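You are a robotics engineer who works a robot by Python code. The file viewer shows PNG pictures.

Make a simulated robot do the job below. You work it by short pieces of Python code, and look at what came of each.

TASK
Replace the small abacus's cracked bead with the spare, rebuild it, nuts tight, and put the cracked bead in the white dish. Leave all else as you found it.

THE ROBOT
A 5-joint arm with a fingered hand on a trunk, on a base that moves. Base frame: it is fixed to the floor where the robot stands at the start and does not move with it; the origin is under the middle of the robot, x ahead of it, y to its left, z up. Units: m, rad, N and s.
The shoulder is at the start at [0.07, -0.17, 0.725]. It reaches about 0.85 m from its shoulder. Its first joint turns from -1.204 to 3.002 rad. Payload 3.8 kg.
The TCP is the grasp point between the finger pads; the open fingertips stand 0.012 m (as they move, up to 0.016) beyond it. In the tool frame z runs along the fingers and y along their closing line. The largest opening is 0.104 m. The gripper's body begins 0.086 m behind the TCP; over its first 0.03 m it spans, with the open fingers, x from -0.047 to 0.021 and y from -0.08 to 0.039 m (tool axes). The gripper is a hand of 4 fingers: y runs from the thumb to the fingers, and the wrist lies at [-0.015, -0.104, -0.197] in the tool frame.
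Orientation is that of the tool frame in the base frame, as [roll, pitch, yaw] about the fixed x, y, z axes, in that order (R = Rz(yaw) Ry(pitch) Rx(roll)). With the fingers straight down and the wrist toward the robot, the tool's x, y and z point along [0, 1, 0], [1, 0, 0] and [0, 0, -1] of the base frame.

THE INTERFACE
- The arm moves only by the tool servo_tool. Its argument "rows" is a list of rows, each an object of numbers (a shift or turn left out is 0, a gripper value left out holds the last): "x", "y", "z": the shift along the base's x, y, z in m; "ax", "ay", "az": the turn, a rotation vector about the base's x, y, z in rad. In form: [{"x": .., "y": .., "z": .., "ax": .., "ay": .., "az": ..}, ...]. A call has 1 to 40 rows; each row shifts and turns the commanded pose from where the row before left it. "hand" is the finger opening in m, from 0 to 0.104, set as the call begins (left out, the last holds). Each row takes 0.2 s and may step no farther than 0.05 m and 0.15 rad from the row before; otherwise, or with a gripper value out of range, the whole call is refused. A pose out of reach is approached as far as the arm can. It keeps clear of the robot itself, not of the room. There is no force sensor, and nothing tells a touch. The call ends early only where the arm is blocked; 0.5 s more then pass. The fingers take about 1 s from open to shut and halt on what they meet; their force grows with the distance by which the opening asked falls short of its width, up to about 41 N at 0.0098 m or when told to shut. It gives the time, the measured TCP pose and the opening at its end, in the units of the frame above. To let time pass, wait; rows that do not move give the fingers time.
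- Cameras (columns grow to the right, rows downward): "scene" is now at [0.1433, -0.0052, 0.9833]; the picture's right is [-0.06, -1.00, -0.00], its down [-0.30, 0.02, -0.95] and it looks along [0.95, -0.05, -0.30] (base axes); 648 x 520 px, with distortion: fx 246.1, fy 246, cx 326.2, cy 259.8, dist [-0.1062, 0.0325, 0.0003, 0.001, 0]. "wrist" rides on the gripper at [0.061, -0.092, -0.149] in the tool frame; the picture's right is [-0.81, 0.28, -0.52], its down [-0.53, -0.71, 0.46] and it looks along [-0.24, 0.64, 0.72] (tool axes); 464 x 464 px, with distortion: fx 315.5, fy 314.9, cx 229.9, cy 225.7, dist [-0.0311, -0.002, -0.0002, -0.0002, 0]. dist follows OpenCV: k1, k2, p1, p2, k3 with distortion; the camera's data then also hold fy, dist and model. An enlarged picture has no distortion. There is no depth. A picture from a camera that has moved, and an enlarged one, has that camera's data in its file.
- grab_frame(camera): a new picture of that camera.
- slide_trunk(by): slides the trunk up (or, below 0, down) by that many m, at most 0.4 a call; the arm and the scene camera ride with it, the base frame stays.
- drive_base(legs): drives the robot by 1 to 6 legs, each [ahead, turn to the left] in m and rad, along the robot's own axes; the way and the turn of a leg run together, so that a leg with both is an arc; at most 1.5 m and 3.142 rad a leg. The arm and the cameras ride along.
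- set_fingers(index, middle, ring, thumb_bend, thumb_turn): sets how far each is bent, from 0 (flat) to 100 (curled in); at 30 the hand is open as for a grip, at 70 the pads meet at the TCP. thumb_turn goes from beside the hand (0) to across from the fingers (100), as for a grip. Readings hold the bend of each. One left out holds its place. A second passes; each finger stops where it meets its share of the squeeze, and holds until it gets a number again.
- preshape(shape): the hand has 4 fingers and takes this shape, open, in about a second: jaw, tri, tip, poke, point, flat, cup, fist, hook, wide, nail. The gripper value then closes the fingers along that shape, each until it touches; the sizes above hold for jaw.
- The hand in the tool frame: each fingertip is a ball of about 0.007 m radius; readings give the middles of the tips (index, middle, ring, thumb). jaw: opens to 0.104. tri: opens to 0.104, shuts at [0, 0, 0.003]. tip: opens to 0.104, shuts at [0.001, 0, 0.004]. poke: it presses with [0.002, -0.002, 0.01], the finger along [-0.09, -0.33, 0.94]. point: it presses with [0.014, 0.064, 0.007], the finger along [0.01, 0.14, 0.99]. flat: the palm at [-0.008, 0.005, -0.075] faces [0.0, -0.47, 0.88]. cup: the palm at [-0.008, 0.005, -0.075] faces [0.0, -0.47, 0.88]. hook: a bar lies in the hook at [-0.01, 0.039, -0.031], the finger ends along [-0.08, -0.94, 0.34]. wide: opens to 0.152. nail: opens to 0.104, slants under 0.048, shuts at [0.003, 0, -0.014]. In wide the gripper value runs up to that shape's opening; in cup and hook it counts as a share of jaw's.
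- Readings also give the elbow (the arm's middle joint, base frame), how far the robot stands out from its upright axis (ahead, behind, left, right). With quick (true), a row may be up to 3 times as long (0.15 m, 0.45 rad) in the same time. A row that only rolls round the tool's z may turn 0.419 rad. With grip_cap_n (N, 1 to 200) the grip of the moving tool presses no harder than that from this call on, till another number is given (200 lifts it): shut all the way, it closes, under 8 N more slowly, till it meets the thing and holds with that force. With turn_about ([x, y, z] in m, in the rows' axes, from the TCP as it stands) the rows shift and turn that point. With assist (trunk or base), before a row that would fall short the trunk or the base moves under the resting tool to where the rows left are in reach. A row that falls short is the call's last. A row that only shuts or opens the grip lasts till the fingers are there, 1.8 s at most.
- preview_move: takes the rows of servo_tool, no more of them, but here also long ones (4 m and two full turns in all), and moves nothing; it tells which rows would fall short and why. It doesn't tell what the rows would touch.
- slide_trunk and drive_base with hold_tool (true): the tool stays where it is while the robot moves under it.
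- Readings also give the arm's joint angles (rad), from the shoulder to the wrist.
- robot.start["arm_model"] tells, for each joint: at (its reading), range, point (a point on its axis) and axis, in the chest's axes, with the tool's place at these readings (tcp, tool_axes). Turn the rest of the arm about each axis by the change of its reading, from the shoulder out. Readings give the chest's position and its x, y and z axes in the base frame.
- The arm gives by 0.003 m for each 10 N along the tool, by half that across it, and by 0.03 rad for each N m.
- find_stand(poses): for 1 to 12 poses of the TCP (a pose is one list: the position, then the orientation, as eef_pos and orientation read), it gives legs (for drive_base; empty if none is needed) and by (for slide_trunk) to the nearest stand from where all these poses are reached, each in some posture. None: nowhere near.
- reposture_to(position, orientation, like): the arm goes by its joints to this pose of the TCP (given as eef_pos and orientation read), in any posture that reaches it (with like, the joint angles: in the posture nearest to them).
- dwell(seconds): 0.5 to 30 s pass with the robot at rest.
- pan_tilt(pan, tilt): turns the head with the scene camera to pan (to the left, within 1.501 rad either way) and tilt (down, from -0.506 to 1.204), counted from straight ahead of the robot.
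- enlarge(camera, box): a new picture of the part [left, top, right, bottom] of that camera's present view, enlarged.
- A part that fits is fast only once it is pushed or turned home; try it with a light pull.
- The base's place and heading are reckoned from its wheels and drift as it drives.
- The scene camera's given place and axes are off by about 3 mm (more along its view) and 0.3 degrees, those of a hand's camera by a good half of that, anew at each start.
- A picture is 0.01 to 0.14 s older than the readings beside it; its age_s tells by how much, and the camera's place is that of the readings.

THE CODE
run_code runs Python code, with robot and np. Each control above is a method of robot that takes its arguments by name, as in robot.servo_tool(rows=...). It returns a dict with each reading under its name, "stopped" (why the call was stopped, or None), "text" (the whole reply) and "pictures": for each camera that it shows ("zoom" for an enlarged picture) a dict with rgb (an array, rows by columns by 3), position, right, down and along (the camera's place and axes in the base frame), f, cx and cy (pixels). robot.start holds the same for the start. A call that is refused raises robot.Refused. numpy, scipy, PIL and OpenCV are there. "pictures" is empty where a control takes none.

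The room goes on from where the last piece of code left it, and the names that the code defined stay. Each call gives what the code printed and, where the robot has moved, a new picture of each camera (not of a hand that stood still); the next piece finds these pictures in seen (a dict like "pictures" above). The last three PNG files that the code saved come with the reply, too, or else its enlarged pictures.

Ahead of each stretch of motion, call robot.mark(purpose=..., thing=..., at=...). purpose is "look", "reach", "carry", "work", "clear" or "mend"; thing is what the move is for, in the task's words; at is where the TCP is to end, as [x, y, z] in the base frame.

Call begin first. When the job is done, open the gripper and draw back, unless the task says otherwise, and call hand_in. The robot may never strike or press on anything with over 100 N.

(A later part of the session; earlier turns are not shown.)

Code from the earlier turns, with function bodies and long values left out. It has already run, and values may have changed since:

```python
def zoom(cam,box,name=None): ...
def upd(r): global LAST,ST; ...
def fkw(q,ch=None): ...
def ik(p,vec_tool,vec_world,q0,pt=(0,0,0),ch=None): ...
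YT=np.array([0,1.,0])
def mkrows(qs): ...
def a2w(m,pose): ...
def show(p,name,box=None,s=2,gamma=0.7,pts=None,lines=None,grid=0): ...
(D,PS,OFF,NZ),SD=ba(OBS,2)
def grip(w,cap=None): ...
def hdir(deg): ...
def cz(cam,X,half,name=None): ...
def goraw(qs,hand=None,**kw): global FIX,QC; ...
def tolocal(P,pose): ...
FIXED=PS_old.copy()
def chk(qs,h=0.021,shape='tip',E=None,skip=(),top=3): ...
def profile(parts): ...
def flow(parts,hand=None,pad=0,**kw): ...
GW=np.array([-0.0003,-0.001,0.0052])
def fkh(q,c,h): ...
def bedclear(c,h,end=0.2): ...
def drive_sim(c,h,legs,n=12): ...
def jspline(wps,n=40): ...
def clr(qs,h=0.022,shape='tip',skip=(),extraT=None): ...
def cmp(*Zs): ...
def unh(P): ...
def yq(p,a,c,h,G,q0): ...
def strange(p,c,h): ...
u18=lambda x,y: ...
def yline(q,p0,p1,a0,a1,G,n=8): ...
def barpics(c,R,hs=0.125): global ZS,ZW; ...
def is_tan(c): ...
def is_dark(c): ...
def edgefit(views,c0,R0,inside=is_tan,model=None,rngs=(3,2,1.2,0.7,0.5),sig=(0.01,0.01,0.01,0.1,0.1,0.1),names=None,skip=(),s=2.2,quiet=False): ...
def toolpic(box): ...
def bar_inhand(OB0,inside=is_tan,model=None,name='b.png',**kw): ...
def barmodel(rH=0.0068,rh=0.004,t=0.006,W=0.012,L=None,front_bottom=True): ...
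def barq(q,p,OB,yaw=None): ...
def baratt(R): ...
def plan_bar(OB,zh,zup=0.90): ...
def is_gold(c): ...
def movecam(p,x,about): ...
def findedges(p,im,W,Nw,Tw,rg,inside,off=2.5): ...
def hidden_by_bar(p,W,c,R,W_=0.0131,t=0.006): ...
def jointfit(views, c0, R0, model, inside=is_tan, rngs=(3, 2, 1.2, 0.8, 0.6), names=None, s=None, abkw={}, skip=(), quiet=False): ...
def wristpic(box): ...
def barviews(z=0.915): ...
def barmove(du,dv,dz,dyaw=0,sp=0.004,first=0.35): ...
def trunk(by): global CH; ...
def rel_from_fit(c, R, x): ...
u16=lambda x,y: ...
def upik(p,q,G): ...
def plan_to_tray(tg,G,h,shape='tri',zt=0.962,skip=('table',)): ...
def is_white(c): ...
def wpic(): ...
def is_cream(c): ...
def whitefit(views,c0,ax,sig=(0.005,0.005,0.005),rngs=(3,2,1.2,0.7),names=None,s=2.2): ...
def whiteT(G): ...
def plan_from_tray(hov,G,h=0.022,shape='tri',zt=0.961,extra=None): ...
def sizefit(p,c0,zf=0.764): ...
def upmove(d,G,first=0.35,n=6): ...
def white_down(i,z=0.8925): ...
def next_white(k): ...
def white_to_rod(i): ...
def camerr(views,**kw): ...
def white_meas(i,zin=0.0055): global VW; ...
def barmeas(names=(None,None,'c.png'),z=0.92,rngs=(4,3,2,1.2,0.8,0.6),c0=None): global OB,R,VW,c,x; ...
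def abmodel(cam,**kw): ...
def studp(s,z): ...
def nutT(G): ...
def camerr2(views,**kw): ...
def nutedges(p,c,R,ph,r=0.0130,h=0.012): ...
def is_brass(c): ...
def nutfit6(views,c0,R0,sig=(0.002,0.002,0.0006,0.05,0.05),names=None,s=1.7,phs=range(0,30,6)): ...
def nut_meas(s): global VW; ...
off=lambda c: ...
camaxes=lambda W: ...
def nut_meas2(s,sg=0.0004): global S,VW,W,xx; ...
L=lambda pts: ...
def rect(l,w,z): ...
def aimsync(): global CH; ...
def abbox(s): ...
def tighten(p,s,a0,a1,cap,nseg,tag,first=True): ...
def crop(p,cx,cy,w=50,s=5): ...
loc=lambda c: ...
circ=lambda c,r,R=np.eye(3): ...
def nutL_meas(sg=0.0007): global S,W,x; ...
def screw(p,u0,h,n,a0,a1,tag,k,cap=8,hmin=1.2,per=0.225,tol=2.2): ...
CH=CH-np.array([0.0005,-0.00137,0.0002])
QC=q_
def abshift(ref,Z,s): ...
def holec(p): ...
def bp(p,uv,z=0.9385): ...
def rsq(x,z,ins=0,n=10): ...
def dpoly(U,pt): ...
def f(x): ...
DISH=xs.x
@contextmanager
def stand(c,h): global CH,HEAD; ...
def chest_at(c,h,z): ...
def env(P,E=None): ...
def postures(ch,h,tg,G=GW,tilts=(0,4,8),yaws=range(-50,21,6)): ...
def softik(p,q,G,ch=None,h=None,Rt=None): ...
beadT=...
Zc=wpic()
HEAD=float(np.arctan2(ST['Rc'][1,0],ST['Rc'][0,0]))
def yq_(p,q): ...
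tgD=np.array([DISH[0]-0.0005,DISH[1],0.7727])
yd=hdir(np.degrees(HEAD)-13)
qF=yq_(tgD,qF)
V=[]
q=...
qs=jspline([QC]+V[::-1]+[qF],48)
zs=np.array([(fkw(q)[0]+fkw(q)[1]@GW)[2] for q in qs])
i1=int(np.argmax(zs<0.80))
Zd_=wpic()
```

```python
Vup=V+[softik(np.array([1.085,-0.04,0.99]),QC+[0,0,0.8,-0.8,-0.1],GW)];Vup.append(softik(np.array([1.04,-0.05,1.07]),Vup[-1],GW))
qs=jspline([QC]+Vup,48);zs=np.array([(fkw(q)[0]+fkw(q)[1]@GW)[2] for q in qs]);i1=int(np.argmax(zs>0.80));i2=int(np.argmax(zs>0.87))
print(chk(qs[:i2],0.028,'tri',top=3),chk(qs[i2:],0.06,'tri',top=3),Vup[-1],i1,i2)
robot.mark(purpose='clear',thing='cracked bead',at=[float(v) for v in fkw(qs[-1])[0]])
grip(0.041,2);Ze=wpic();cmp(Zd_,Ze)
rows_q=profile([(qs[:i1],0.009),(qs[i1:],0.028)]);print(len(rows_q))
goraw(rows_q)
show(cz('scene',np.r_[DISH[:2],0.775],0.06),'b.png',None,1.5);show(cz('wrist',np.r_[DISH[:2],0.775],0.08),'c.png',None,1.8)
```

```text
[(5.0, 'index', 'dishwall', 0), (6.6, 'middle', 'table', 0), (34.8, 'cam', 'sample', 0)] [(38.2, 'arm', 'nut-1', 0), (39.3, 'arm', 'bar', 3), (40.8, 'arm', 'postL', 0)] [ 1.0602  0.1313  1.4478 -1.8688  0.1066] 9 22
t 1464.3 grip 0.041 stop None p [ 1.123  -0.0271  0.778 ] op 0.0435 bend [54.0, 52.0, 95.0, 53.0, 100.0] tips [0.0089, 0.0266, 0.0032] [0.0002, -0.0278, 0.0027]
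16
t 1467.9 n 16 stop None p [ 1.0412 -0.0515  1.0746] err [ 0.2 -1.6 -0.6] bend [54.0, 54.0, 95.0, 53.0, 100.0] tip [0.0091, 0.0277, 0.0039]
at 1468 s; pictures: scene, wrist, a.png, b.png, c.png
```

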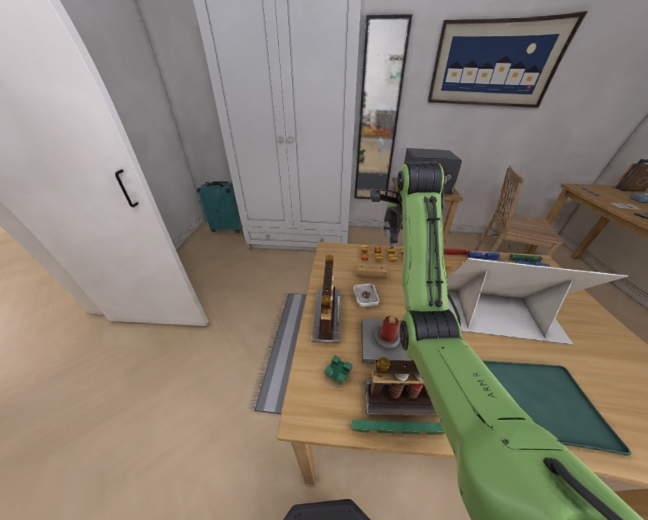

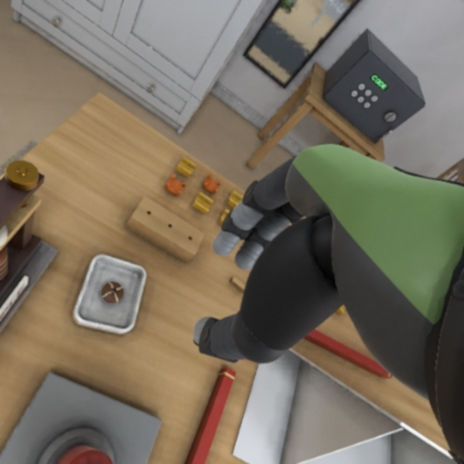

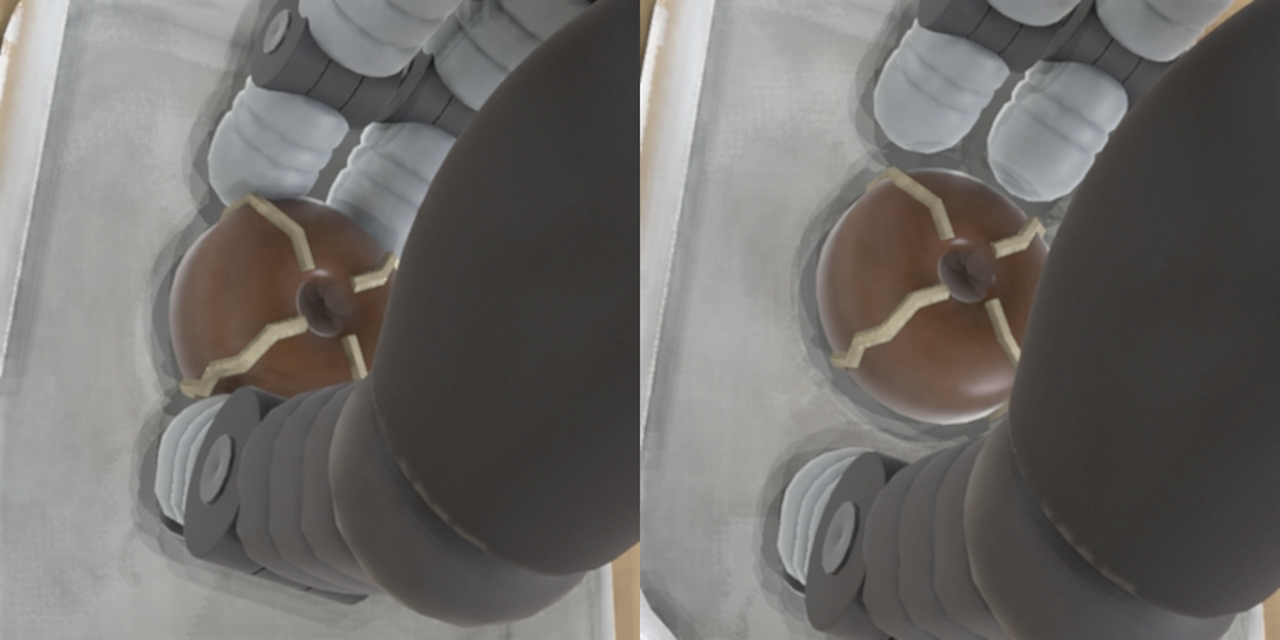

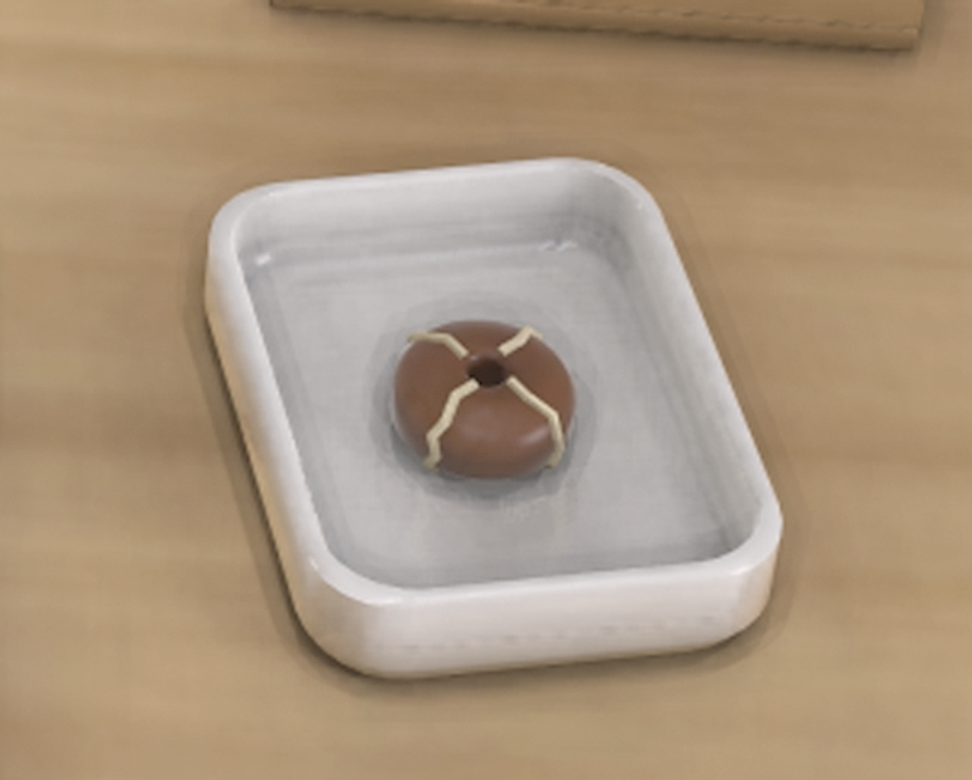

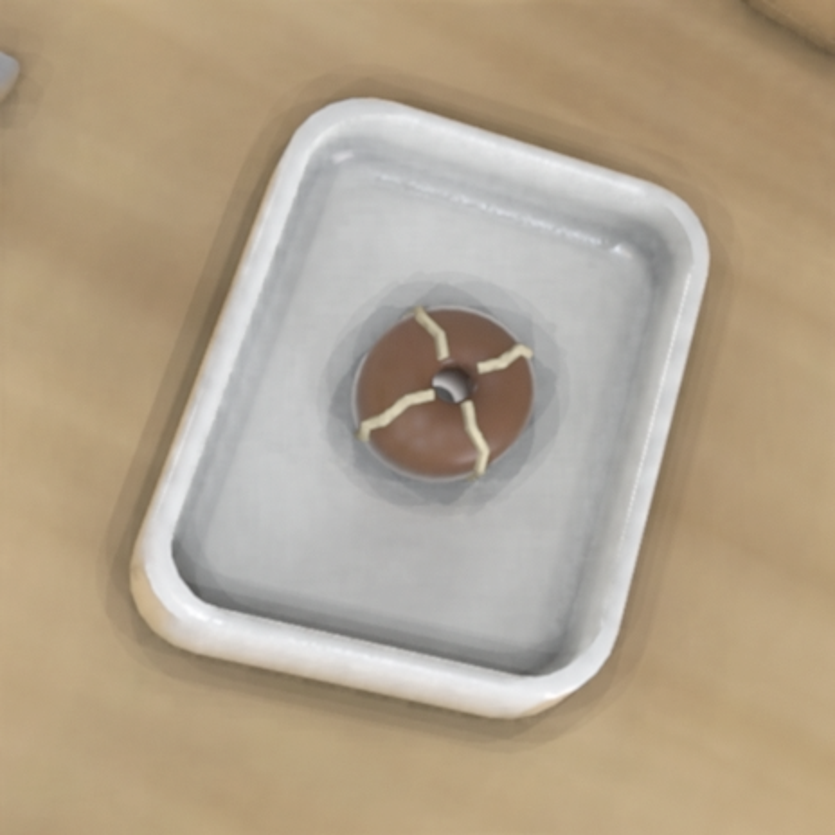

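```python
c_now=np.array([0.3673,0.178]);SDb=drive_sim(c_now,-0.005,[[-0.19,-0.22]])
for c_,h_ in SDb[::3]:
    with stand(np.r_[c_,CH[2]],h_): print(chk([QC],0.03,'tri',top=2),round(bedclear(c_,h_,0.16),3))
cB_,hB_=SDb[-1];robot.mark(purpose='clear',thing='white dish',at=[float(v) for v in fkh(QC,np.r_[cB_,CH[2]],hB_)[0]])
r=upd(robot.drive_base(legs=[[-0.19,-0.22]]));print(r['stopped'],r['text'][-330:])
HEAD=float(np.arctan2(ST['Rc'][1,0],ST['Rc'][0,0]));CH=ST['c'].copy();QC=ST['q'].copy();FIX=None
qE=softik(np.array([0.60,-0.30,1.06]),QC,GW);qs=jspline([QC,qE],16);print(qE,chk(qs,0.06,'tri',top=3),fkw(qE)[1][:,2])
print(robot.preview_move(rows=mkrows([QC]+profile([(qs,0.03)])))['text'])
```

```text
[(74.2, 'arm', 'bar', 0), (75.3, 'arm', 'nut-1', 0)] 0.25
[(85.8, 'arm', 'bar', 0), (93.4, 'arm', 'rod2', 0)] 0.253
[(107.8, 'middle', 'easel', 0), (116.9, 'arm', 'bar', 0)] 0.26
[(97.3, 'middle', 'easel', 0), (144.0, 'thumb', 'nut1', 0)] 0.271
[(124.2, 'thumb', 'postR', 0), (126.1, 'thumb', 'nut1', 0)] 0.281
None .103]
elbow: [0.5034, -0.0879, 1.0617]
trunk travel left (down, up): [-0.652, 0.288]
robot x, y, heading: [0.1783, 0.2038, -0.219]
stands out: [0.737, 0.272, 0.309, 0.309]
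chest position: [0.1789, 0.2032, 1.2]
chest axes: [[0.976, -0.2179, -0.0004], [0.2179, 0.976, 0.0002], [0.0004, -0.0003, 1.0]]
head pan, tilt: [-0.082, 0.658]
[ 0.5494  0.6569  2.1912 -1.9371  0.6193] [(108.0, 'index', 'easel', 0), (115.3, 'thumb', 'nut1', 2), (115.4, 'thumb', 'postR', 2)] [ 0.1837 -0.3184 -0.93  ]
every row is in reach
fingertips at the last pose, as now bent (base frame): [[0.623, -0.316, 1.071], [0.608, -0.326, 1.072], [0.565, -0.29, 1.114], [0.585, -0.278, 1.053]]
at 1470 s; pictures: scene, wrist
```

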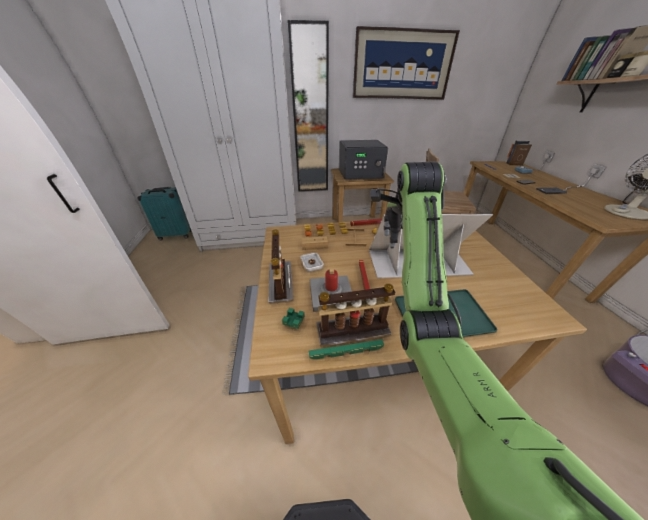

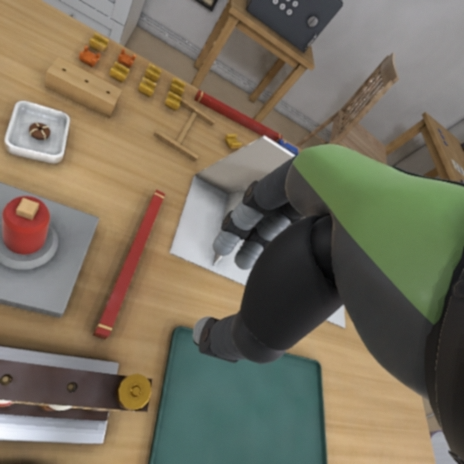

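```python
qE=softik(np.array([0.68,-0.21,1.07]),QC,GW);qs=jspline([QC,qE],12);print(qE,chk(qs,0.06,'tri',top=2))
robot.mark(purpose='clear',thing='small abacus',at=[float(v) for v in fkw(qE)[0]])
flow([(qs,0.028)],hand=0.104,grip_cap_n=200);print(LAST['opening'])
show(cz('scene',a2w((0,0,0.87),PS[1]),0.135),'a.png',None,1.8)
show(cz('wrist',a2w((0,0,0.88),PS[1]),0.14),'b.png',None,2.2)
p0_=robot.start['pictures']['scene'];show(zoom('scene',(235,205,505,400)),'c.png',None,1.8)
```

```text
[ 0.7365  0.3323  2.0742 -1.9371  0.2887] [(110.7, 'middle', 'easel', 0), (120.8, 'thumb', 'postR', 2)]
t 1471.9 n 7 stop None p [ 0.6781 -0.2099  1.0762] err [-1.8 -0.5  0.9] bend [31.0, 30.0, 95.0, 34.0, 97.0] tip [0.009, 0.0564, 0.0029]
0.0974
at 1476 s; pictures: scene, wrist, a.png, b.png, c.png
```

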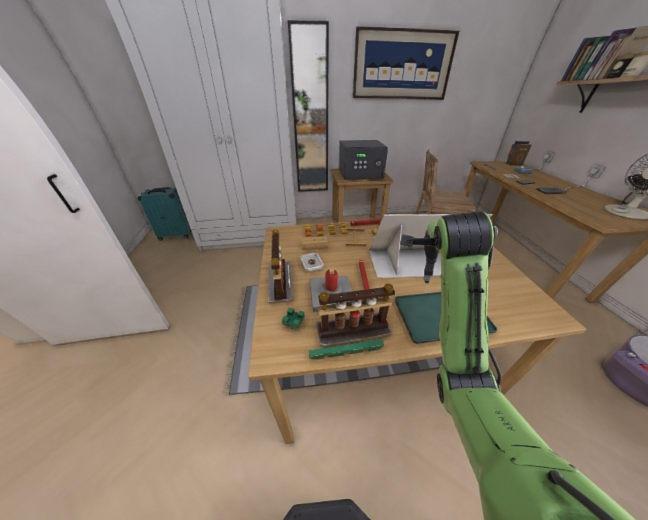

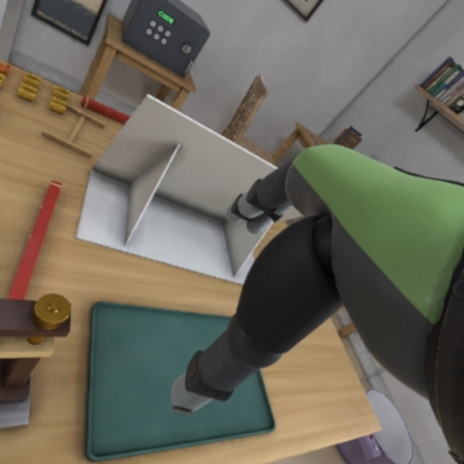

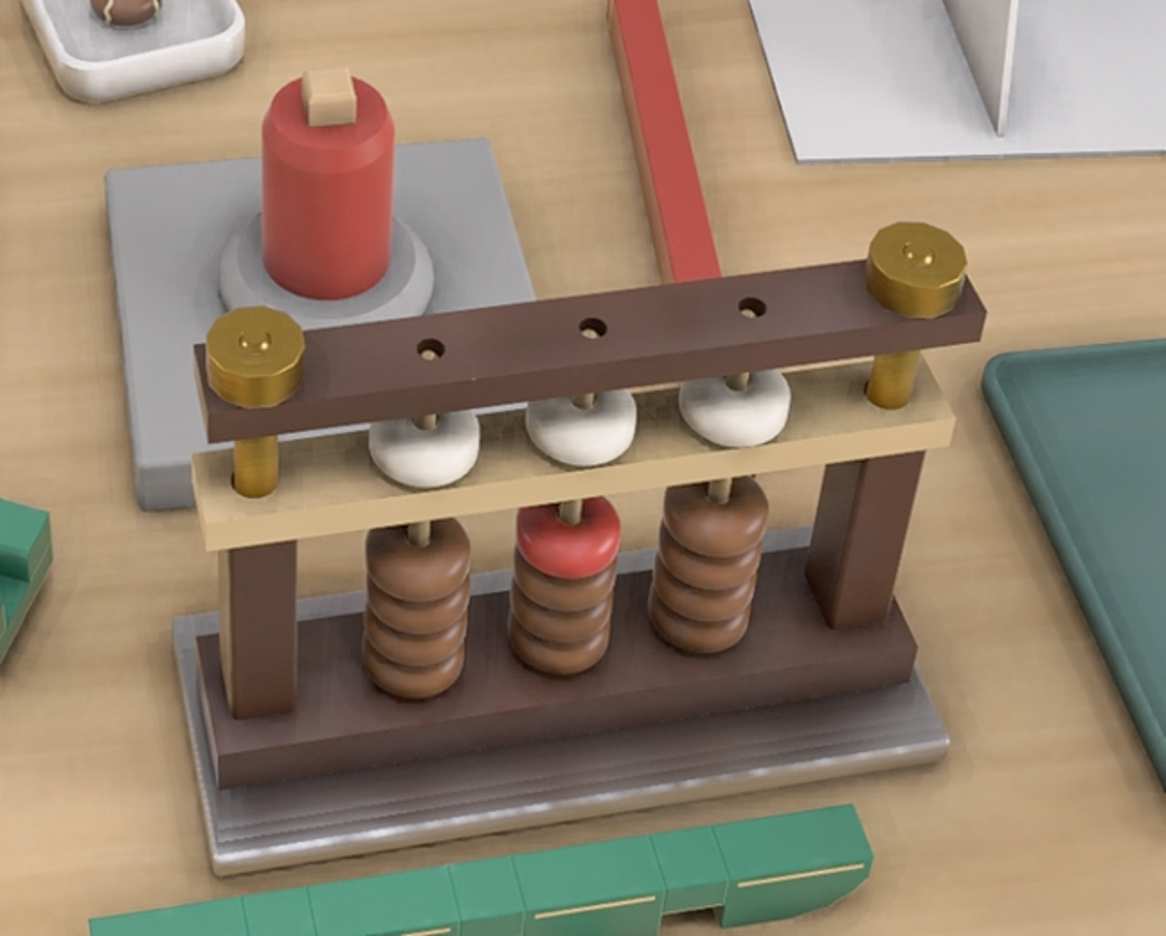

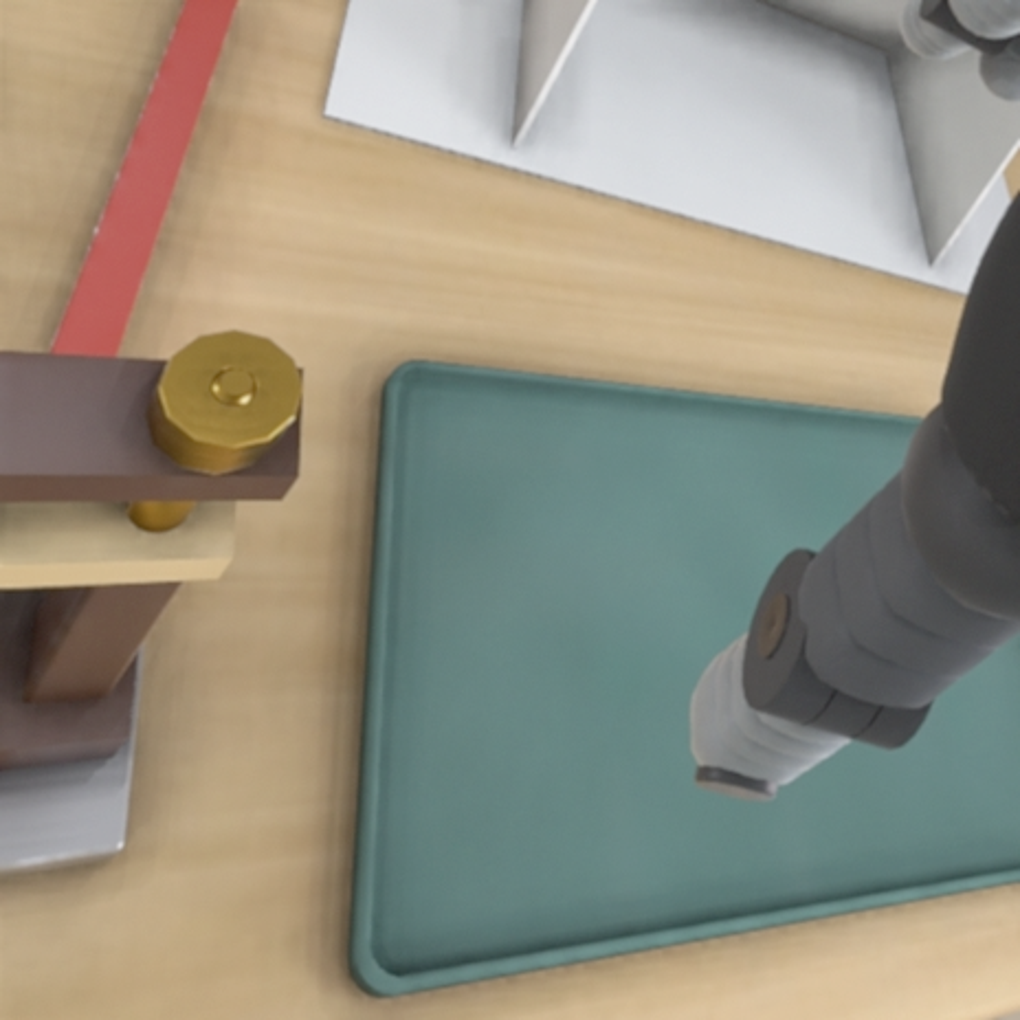

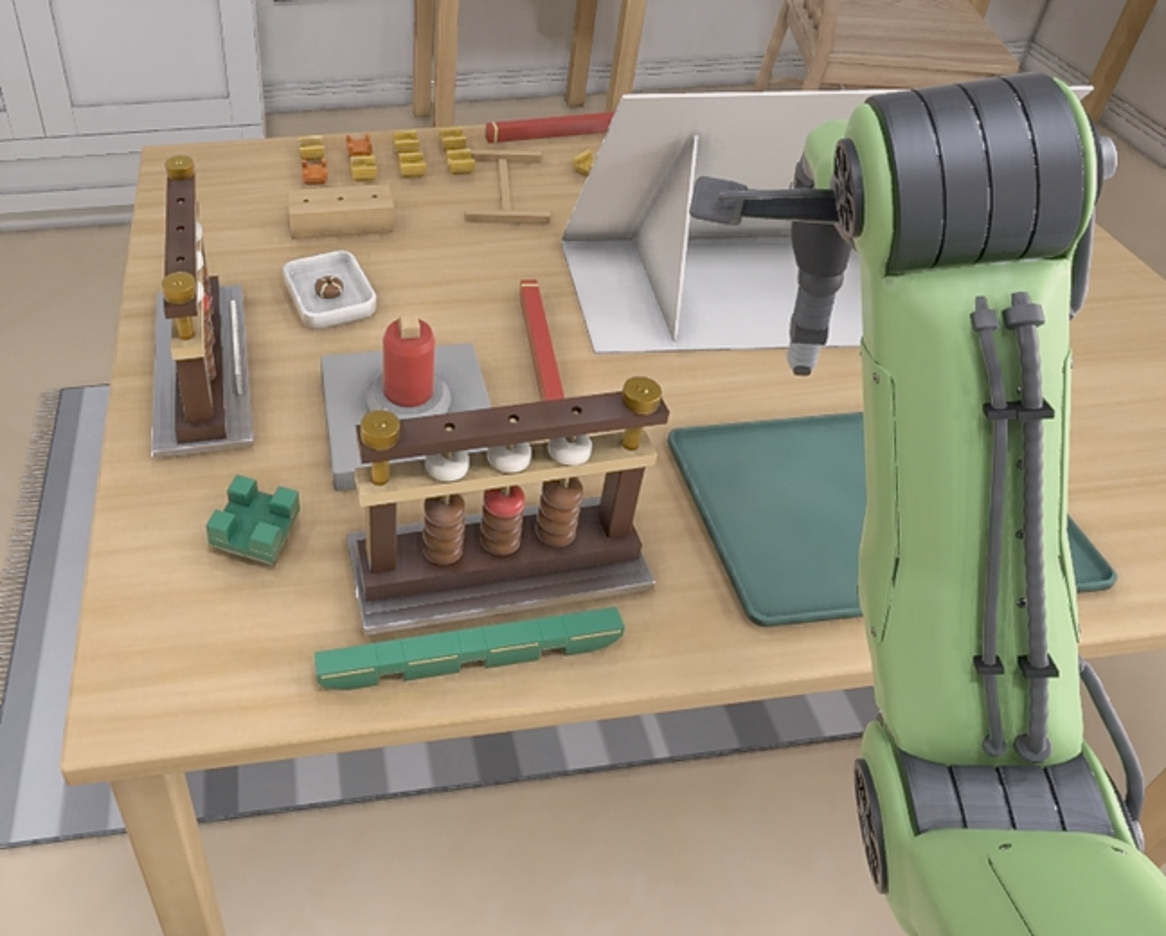

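Request:
hand_in()

```text
Handed in.
```

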